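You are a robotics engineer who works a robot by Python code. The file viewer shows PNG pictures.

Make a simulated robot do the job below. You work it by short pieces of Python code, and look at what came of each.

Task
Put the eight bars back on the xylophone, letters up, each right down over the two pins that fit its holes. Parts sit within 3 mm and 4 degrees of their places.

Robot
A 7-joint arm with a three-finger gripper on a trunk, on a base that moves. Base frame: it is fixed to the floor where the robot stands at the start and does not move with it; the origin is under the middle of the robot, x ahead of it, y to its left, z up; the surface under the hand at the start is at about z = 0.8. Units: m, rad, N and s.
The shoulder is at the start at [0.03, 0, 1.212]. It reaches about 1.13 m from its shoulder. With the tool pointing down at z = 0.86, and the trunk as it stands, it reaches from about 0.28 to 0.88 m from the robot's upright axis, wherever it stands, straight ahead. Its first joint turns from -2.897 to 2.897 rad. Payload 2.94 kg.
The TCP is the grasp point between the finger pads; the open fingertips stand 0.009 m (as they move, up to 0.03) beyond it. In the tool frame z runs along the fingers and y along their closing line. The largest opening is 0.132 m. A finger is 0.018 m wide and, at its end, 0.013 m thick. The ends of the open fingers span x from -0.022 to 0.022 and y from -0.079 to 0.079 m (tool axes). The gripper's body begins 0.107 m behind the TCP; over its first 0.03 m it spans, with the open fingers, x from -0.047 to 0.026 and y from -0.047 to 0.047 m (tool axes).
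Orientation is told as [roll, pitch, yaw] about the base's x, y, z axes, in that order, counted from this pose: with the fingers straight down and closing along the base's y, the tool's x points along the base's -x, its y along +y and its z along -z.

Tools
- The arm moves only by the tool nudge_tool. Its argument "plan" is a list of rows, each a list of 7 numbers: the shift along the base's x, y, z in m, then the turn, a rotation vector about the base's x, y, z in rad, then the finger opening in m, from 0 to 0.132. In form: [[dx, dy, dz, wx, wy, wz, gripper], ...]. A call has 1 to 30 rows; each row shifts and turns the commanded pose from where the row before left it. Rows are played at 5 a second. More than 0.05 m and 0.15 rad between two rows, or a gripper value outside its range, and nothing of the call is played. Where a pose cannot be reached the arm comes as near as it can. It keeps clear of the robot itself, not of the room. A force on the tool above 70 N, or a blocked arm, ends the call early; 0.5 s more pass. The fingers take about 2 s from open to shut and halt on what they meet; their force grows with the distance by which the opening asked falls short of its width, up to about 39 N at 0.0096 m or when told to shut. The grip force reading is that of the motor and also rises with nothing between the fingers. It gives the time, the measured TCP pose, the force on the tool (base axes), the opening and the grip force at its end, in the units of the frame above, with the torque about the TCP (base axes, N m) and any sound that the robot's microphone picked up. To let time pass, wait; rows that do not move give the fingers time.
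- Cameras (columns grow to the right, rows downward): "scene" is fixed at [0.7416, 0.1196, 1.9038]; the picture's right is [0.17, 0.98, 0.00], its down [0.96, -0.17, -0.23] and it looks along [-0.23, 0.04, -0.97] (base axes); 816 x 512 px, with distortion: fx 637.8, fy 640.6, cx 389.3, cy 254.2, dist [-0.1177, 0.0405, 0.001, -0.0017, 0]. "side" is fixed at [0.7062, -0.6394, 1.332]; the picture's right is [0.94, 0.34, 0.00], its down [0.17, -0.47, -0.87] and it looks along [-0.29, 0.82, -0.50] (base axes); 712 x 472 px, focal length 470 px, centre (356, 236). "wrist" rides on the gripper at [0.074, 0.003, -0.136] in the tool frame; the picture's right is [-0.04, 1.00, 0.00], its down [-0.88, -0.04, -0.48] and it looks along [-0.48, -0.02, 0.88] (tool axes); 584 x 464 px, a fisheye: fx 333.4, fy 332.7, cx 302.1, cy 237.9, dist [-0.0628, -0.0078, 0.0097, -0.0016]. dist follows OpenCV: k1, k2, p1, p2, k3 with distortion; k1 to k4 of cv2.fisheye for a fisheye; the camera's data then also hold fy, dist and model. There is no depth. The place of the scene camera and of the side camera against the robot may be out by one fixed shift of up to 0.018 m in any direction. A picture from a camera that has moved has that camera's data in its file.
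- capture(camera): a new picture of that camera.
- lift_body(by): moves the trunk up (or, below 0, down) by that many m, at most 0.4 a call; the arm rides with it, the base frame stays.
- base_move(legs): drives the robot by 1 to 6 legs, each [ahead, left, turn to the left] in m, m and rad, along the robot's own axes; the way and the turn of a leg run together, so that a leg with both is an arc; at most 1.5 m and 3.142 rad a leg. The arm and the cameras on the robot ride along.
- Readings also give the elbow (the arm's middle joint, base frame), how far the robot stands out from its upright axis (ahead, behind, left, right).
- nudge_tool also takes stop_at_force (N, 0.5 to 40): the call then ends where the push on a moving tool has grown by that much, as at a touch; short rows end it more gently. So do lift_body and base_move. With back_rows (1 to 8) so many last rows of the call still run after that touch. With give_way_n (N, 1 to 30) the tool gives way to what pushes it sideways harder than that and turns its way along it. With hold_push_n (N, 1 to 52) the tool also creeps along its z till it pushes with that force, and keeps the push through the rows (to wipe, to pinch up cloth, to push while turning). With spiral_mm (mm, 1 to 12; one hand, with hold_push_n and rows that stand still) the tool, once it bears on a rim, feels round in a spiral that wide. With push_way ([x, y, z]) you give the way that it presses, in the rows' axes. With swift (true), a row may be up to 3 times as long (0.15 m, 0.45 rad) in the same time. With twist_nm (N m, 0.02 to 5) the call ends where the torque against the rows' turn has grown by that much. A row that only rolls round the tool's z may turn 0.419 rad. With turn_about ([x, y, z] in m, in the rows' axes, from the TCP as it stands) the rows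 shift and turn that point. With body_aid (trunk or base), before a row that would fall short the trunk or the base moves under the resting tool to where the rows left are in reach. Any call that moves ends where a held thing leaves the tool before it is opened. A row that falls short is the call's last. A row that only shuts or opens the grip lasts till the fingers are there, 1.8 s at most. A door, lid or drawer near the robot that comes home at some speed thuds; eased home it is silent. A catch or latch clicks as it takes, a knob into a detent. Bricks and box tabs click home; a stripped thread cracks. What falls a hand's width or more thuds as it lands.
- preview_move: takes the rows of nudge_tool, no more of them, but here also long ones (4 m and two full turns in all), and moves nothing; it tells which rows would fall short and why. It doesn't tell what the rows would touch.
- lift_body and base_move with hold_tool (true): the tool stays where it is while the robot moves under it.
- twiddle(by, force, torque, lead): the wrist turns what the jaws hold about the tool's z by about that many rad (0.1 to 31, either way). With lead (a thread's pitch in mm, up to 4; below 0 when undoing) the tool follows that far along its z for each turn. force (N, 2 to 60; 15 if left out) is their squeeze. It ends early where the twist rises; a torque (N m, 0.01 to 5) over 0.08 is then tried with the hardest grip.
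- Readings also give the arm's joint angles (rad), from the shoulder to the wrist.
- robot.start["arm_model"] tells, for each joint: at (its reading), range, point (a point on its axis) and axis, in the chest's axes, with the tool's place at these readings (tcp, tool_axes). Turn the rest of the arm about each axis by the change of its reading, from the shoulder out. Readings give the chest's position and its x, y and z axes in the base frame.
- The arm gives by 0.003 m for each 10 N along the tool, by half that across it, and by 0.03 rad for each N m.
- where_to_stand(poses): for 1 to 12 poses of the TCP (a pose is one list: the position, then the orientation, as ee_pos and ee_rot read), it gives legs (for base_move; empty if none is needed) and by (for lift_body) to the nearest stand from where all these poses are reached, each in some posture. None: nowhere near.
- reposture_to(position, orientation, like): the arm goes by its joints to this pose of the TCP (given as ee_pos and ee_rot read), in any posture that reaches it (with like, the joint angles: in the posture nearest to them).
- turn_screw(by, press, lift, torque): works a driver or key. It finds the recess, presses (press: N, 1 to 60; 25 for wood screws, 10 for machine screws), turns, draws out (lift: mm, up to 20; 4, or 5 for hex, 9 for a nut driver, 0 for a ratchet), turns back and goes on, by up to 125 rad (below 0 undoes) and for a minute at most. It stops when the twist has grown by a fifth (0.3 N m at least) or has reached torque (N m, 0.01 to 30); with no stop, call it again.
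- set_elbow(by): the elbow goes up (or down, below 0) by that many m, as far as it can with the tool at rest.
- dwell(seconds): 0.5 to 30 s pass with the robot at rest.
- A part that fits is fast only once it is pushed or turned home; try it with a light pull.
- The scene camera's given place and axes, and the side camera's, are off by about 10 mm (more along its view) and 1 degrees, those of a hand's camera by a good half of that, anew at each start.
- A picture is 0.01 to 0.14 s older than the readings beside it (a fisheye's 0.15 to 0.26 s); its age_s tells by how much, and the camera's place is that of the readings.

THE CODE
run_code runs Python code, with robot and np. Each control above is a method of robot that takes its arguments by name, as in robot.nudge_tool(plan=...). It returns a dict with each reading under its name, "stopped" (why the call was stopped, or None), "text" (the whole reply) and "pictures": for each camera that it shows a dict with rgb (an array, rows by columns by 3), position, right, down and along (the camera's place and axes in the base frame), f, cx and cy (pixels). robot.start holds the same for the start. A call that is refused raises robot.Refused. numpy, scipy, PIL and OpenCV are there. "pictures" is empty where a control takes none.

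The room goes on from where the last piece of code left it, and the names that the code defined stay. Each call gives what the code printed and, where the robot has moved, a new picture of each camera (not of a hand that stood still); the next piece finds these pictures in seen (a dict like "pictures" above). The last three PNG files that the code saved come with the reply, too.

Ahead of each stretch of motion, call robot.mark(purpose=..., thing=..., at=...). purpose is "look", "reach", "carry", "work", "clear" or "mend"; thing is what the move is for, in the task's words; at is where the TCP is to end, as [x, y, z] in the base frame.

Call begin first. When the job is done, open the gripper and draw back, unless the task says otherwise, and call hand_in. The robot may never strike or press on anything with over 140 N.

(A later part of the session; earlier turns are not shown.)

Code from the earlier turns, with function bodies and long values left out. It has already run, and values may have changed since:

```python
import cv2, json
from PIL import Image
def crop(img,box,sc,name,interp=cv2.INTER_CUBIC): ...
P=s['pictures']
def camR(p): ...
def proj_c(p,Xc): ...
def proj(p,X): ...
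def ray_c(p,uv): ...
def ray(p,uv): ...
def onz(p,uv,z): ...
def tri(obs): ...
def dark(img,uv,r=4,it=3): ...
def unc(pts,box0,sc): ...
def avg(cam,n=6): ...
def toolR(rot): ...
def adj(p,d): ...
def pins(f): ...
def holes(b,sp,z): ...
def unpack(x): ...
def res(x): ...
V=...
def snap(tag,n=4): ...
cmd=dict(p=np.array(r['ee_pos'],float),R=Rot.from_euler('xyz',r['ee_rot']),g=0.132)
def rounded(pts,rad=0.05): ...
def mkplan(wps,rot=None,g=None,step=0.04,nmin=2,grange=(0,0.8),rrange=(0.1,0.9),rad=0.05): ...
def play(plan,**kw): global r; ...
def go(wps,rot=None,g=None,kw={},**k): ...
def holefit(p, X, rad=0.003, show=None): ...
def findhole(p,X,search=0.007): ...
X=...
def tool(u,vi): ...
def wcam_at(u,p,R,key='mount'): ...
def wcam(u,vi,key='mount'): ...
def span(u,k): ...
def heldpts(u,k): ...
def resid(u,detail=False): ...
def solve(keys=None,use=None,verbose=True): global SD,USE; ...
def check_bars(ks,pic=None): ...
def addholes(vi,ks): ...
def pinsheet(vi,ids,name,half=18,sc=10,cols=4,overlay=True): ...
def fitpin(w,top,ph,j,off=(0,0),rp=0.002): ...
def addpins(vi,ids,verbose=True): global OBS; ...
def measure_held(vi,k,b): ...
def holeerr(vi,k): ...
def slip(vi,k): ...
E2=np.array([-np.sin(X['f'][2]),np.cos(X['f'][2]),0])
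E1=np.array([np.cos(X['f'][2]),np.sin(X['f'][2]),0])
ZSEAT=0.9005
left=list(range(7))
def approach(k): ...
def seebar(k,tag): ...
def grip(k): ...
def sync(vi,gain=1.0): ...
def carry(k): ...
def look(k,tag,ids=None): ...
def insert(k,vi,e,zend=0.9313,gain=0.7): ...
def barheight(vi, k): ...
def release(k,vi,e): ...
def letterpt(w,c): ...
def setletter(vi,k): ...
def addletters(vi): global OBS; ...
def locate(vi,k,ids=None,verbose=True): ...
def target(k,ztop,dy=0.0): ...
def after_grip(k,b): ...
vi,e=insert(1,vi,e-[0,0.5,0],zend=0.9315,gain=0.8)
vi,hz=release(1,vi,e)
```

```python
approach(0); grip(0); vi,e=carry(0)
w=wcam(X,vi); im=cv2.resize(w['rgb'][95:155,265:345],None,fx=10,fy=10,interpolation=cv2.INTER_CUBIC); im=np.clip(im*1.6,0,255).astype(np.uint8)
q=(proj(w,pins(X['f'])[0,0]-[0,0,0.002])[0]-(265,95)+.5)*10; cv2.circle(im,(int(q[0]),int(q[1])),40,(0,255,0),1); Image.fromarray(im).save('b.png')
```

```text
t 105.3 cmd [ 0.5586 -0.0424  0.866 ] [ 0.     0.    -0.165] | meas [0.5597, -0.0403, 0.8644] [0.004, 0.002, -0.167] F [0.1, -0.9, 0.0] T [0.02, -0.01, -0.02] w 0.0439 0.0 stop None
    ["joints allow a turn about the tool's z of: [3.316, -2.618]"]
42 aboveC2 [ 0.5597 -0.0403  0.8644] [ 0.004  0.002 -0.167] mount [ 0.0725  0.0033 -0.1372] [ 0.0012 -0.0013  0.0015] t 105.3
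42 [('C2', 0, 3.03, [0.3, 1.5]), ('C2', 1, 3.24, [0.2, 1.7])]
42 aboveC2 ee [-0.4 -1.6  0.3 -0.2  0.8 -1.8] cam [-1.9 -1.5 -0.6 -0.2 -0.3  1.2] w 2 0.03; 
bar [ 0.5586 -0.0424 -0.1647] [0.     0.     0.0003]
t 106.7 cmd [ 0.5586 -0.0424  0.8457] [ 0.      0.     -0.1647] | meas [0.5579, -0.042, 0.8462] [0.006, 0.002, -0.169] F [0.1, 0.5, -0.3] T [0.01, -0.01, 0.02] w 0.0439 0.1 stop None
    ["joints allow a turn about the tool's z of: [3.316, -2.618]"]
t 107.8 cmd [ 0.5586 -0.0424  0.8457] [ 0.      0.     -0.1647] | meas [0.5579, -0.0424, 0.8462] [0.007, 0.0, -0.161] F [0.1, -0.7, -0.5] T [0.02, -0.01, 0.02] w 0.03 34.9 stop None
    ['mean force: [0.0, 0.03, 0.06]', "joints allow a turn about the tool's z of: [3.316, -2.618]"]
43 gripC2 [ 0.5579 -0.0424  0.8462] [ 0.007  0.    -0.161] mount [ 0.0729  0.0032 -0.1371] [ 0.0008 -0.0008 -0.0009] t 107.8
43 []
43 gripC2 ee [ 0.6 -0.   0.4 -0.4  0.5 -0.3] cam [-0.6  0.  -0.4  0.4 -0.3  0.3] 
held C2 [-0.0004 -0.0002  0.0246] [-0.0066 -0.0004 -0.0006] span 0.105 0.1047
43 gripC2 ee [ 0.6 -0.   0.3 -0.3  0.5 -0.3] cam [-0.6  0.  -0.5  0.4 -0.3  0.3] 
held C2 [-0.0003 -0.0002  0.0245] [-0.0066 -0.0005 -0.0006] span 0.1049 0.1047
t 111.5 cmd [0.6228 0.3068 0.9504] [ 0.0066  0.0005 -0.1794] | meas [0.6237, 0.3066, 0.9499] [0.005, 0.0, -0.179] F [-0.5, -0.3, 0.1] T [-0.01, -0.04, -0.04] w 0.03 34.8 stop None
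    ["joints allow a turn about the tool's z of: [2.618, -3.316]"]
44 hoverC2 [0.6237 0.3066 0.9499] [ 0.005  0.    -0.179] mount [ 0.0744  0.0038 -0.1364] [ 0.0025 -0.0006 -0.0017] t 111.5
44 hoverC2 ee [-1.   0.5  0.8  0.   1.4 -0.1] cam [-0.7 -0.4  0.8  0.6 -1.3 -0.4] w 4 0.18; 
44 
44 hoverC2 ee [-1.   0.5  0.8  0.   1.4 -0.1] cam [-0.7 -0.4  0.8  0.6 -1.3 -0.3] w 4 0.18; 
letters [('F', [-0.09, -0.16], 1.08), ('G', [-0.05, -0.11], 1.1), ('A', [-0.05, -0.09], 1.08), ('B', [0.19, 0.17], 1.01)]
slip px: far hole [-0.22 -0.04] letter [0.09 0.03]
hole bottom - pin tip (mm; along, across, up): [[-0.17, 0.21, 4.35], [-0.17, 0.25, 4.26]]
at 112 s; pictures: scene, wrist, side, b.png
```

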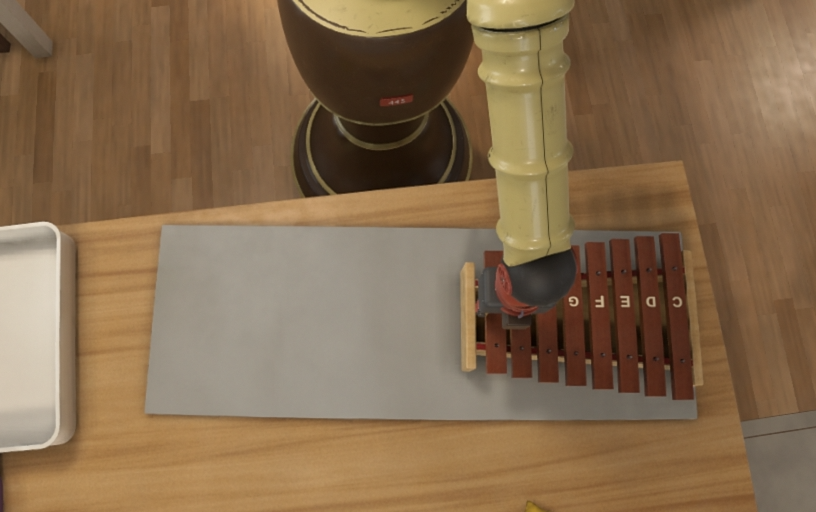

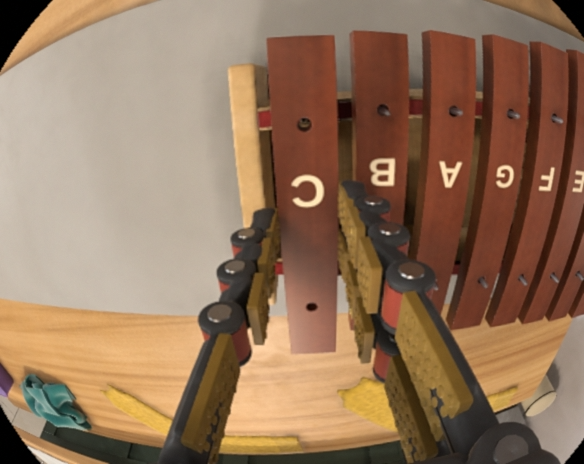

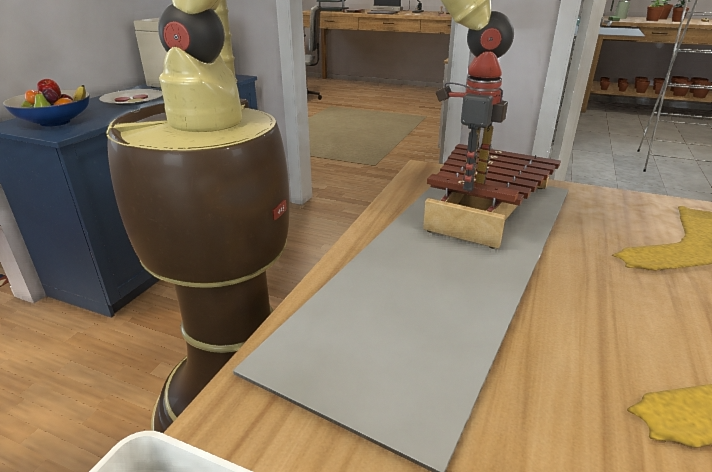

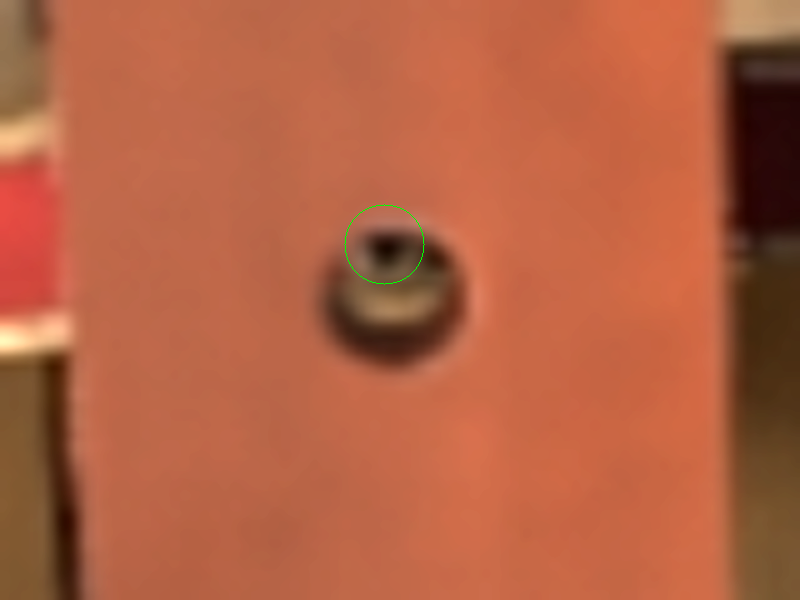

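```python
vi,e=insert(0,vi,e-[0,0.5,0],zend=0.9315,gain=0.8)
vi,hz=release(0,vi,e); setletter(vi,0)
crop(V[vi]['w']['rgb'],(200,0,584,400),3,'b.png')
```

```text
t 112.9 cmd [0.623  0.3069 0.9315] [ 0.0066  0.0005 -0.1794] | meas [0.6234, 0.3074, 0.9309] [0.005, 0.0, -0.179] F [-0.1, 0.0, -0.3] T [0.0, 0.01, 0.0] w 0.03 34.8 stop None
    ["joints allow a turn about the tool's z of: [2.618, -3.316]"]
45 downC2 [0.6234 0.3074 0.9309] [ 0.005  0.    -0.179] mount [ 0.0746  0.0039 -0.1378] [ 0.0026 -0.0009 -0.0008] t 112.9
45 downC2 ee [-0.3 -0.3  1.1 -0.1  1.3 -0.4] cam [ 0.  -1.2 -0.3  0.3 -1.3  0.3] w 3 0.17; 
45 
45 downC2 ee [-0.3 -0.3  1.1 -0.1  1.3 -0.4] cam [ 0.  -1.2 -0.3  0.3 -1.3  0.4] w 3 0.17; 
letters [('F', [-0.06, -0.34], 1.07), ('G', [0.07, -0.03], 1.08), ('A', [-0.02, 0.18], 1.06), ('B', [0.04, 0.84], 0.95)]
slip px: far hole None letter [0.09 0.07]
hole bottom - pin tip (mm; along, across, up): [[0.2, 0.34, -14.33], [0.2, 0.34, -14.41]]
t 114.0 cmd [0.6231 0.3071 0.932 ] [ 0.0066  0.0005 -0.1794] | meas [0.6234, 0.307, 0.9298] [0.005, 0.0, -0.179] F [-0.4, 0.1, 0.0] T [-0.01, -0.01, 0.02] w 0.0351 0.0 stop None
    ['mean force: [-0.12, 0.02, -0.16]', "joints allow a turn about the tool's z of: [2.618, -3.316]"]
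46 relC2 [0.6234 0.307  0.9298] [ 0.005  0.    -0.179] mount [ 0.0751  0.0022 -0.1382] [ 0.0027 -0.0004 -0.0028] t 114.0
46 relC2 ee [-0.5 -0.6  1.7 -0.2  1.3  0.7] cam [ 0.6 -0.1 -0.2  0.7 -1.5 -0.7] w 3 0.16; 
46 relC2 ee [-0.5 -0.6  1.7 -0.2  1.3  0.7] cam [ 0.6 -0.1 -0.2  0.7 -1.5 -0.7] w 3 0.16; 
letters [('F', [-0.05, -0.29], 1.07), ('G', [0.05, -0.08], 1.09), ('A', [-0.03, 0.17], 1.05), ('B', [-0.09, 0.76], 0.94)]
half length 0.094 top of C2 over seat (mm): -0.2
letter C2 [-0.2   0.73] 111.8
at 114 s; pictures: scene, wrist, side, b.png
```

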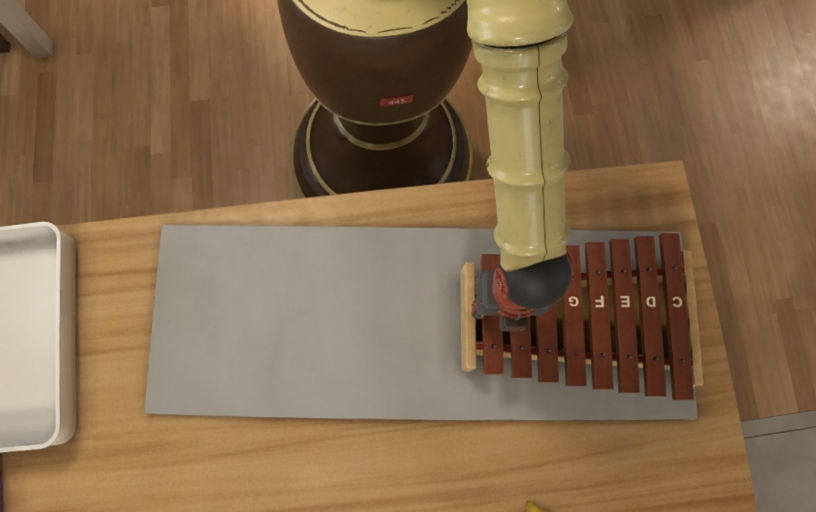

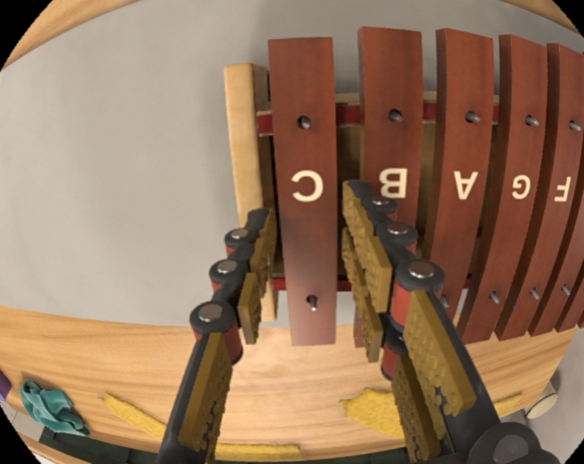

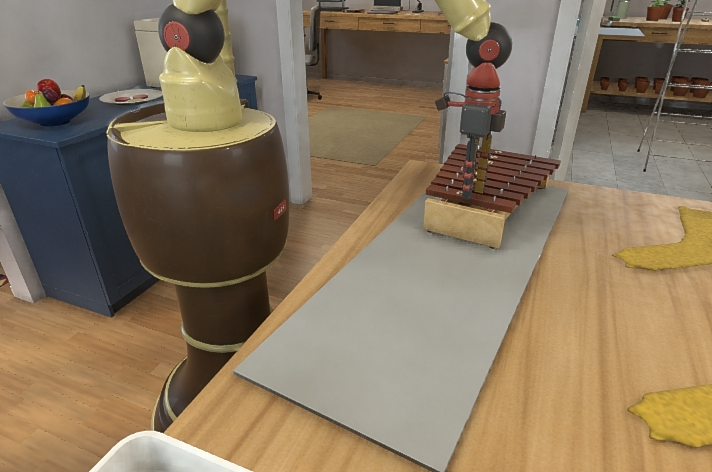

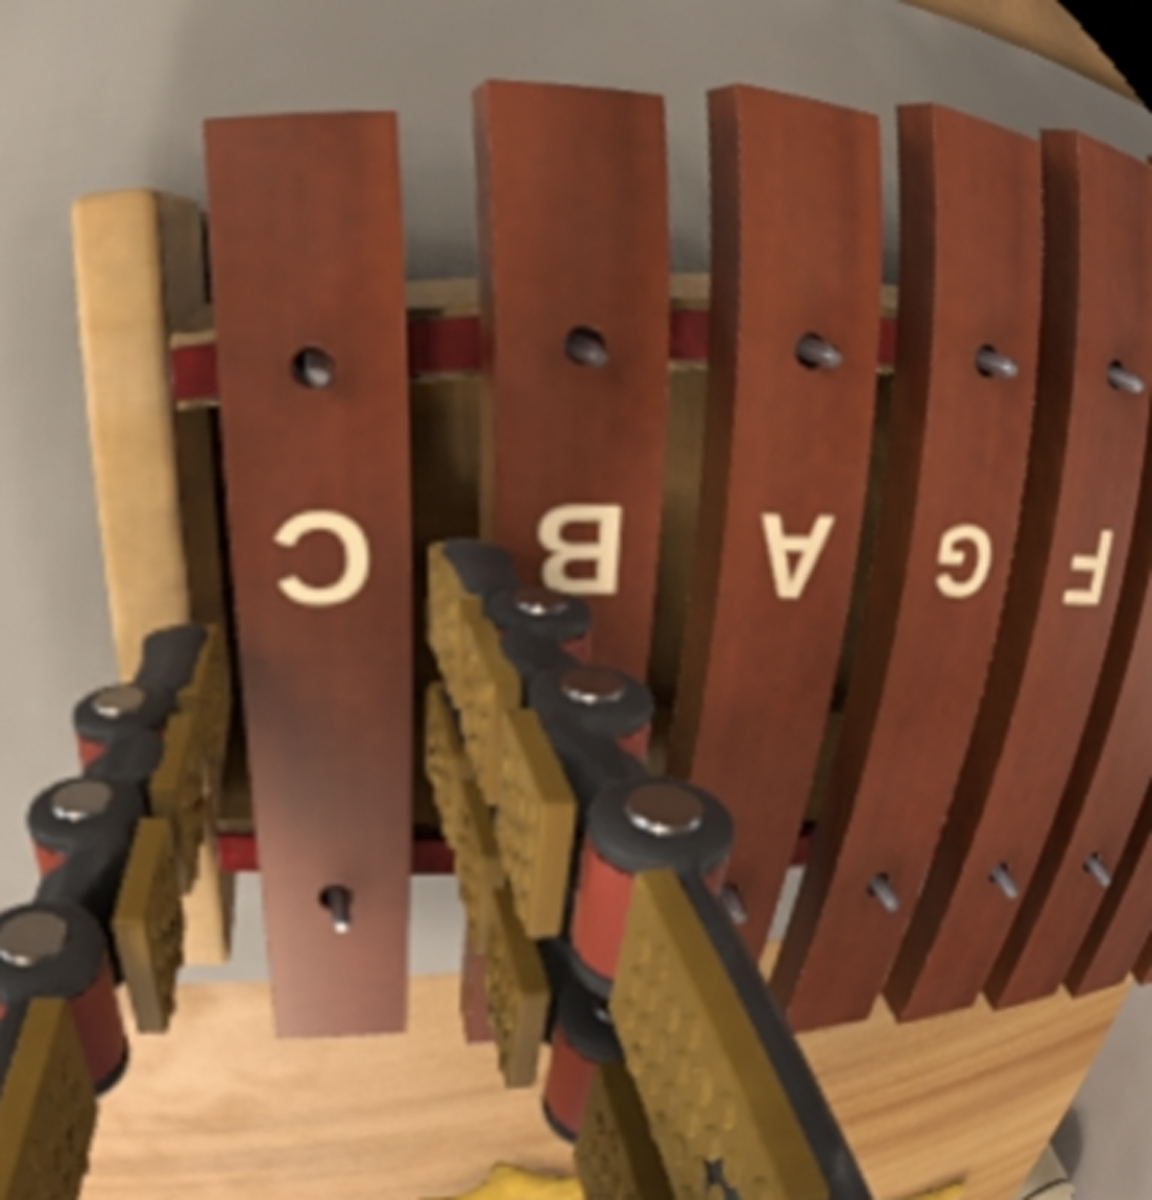

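```python
p0=cmd['p'].copy(); end=[0.50,0.31,1.08]
robot.mark(purpose='clear',thing='xylophone',at=end)
go([[p0[0],p0[1],1.0],end],None,0.132,step=0.035,rad=0.04,grange=(0.1,1.0))
v=snap('end',6); vi=len(V)-1; X.setdefault('v%d'%vi,np.zeros(6))
def overlay(cam,img,box,sc,name):
    im=cv2.resize(img[box[1]:box[3],box[0]:box[2]],None,fx=sc,fy=sc,interpolation=cv2.INTER_CUBIC); pc=pins(X['f']).mean(0)
    for k in range(8):
        c=np.r_[pc[k][:2],ZSEAT]; L=span(X,k)*0.906
        for q in proj(cam,[c+a*L*E1+b*0.015*E2 for a in(-1,1) for b in(-1,1)]):
            q=(q-box[:2]+.5)*sc; cv2.circle(im,(int(q[0]),int(q[1])),2,(0,255,0),-1)
    Image.fromarray(im).save(name)
overlay(adj(P['scene'],X['scene']),v['scene']['rgb'],(450,222,720,412),5,'a.png')
overlay(adj(P['side'],X['side']),v['side']['rgb'],(410,130,575,260),8,'b.png')
```

```text
t 116.2 cmd [0.5  0.31 1.08] [ 0.0066  0.0005 -0.1794] | meas [0.4991, 0.3112, 1.0799] [0.009, 0.001, -0.181] F [-0.1, 0.8, -0.1] T [0.0, 0.02, 0.01] w 0.132 0.0 stop None
    ["joints allow a turn about the tool's z of: [2.618, -3.316]"]
47 end [0.4991 0.3112 1.0799] [ 0.009  0.001 -0.181] mount [ 0.0736  0.0032 -0.1367] [-0.0006  0.0008 -0.0028] t 116.2
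at 116 s; pictures: scene, wrist, side, a.png, b.png
```

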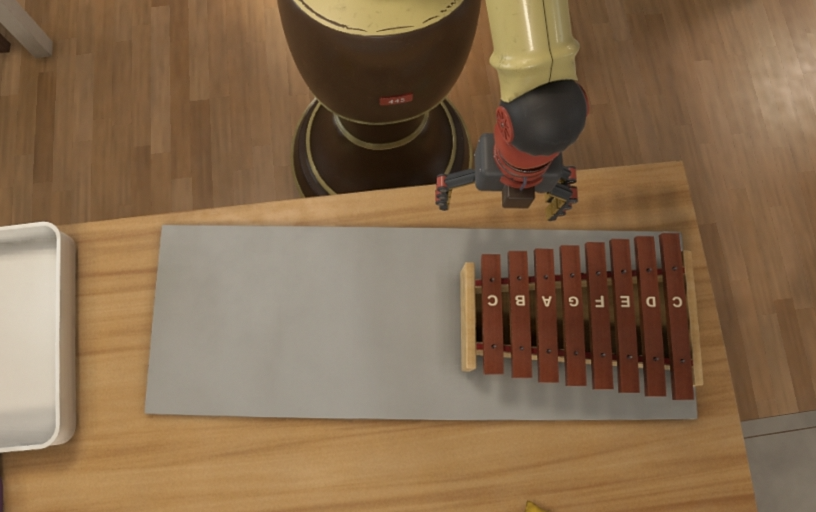

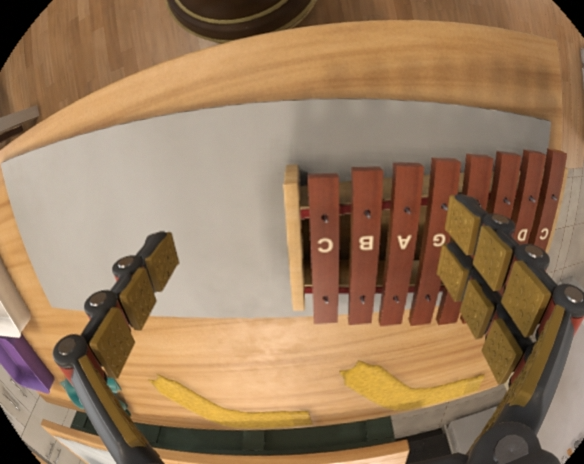

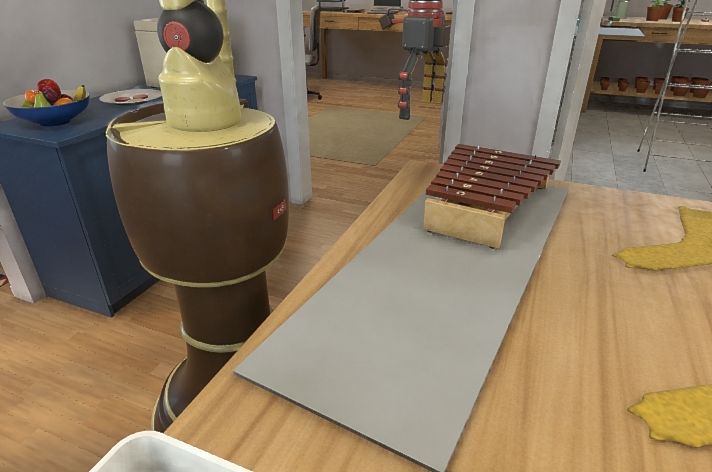

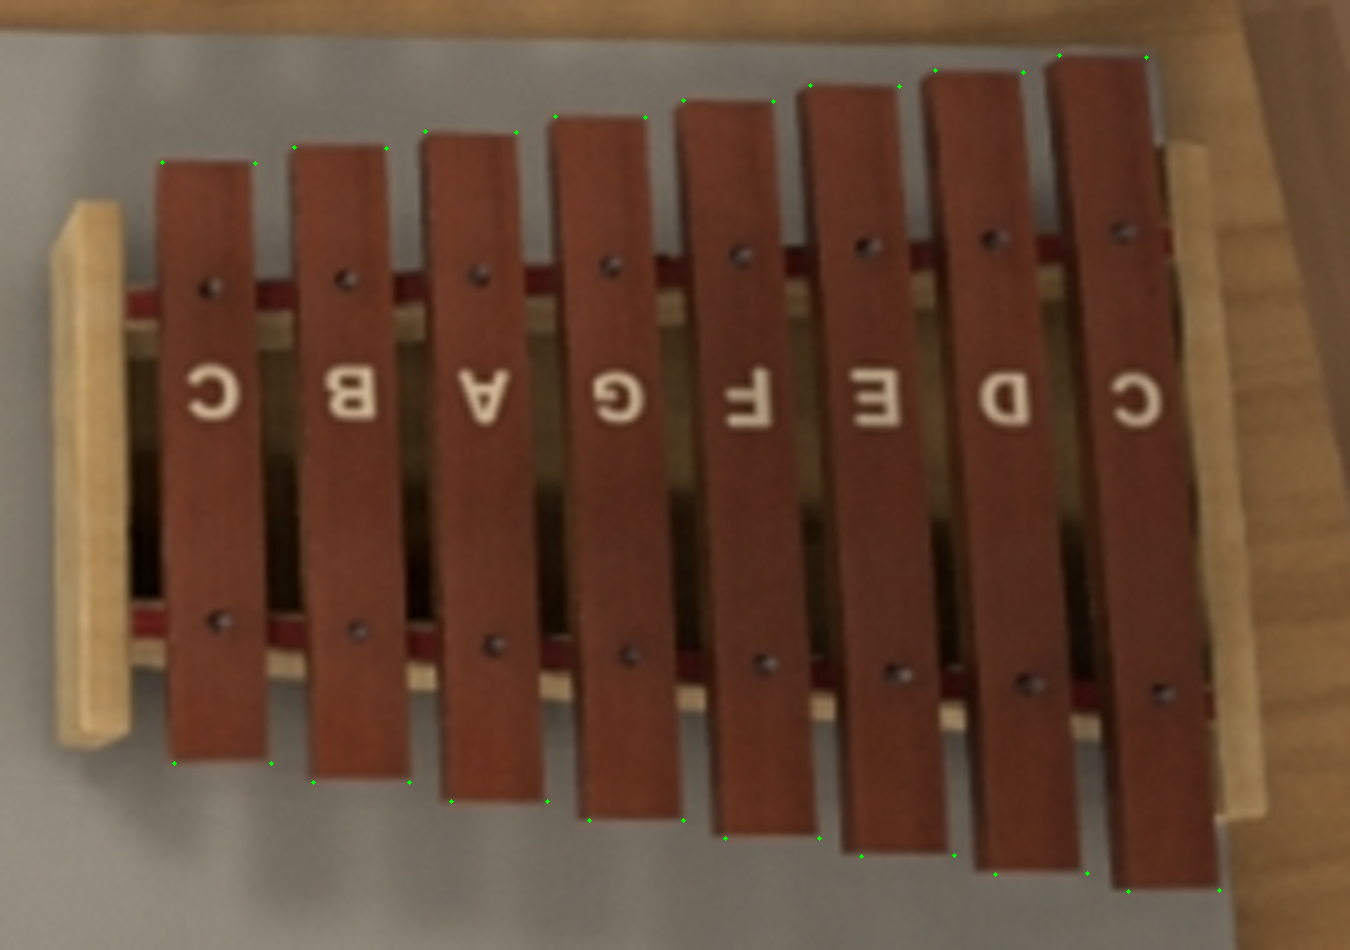

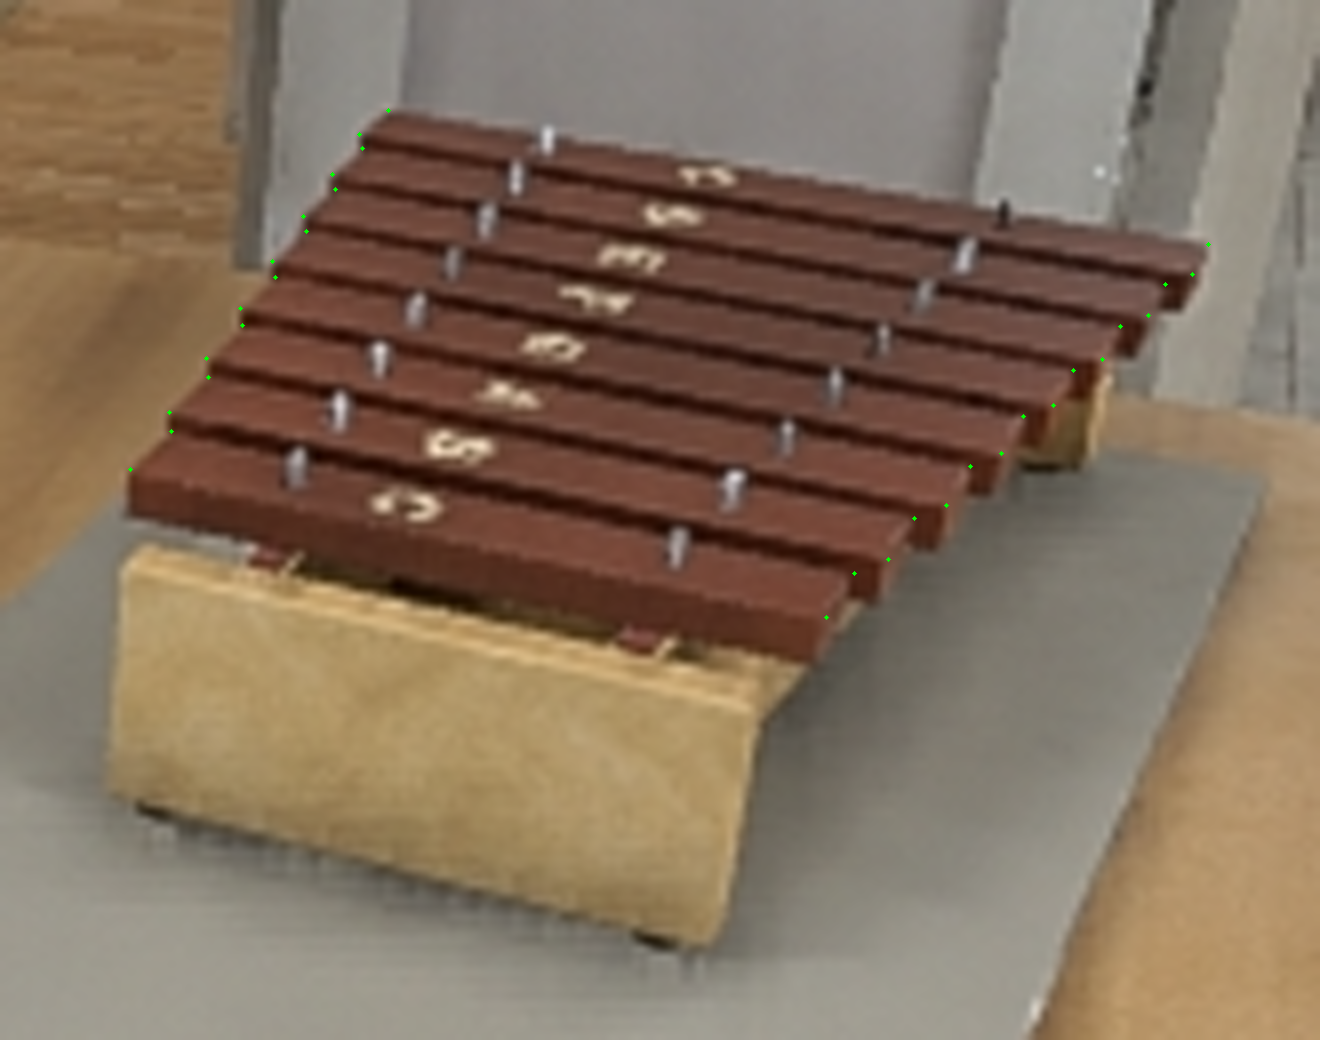

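Request:
hand_in()

```text
Handed in.
```

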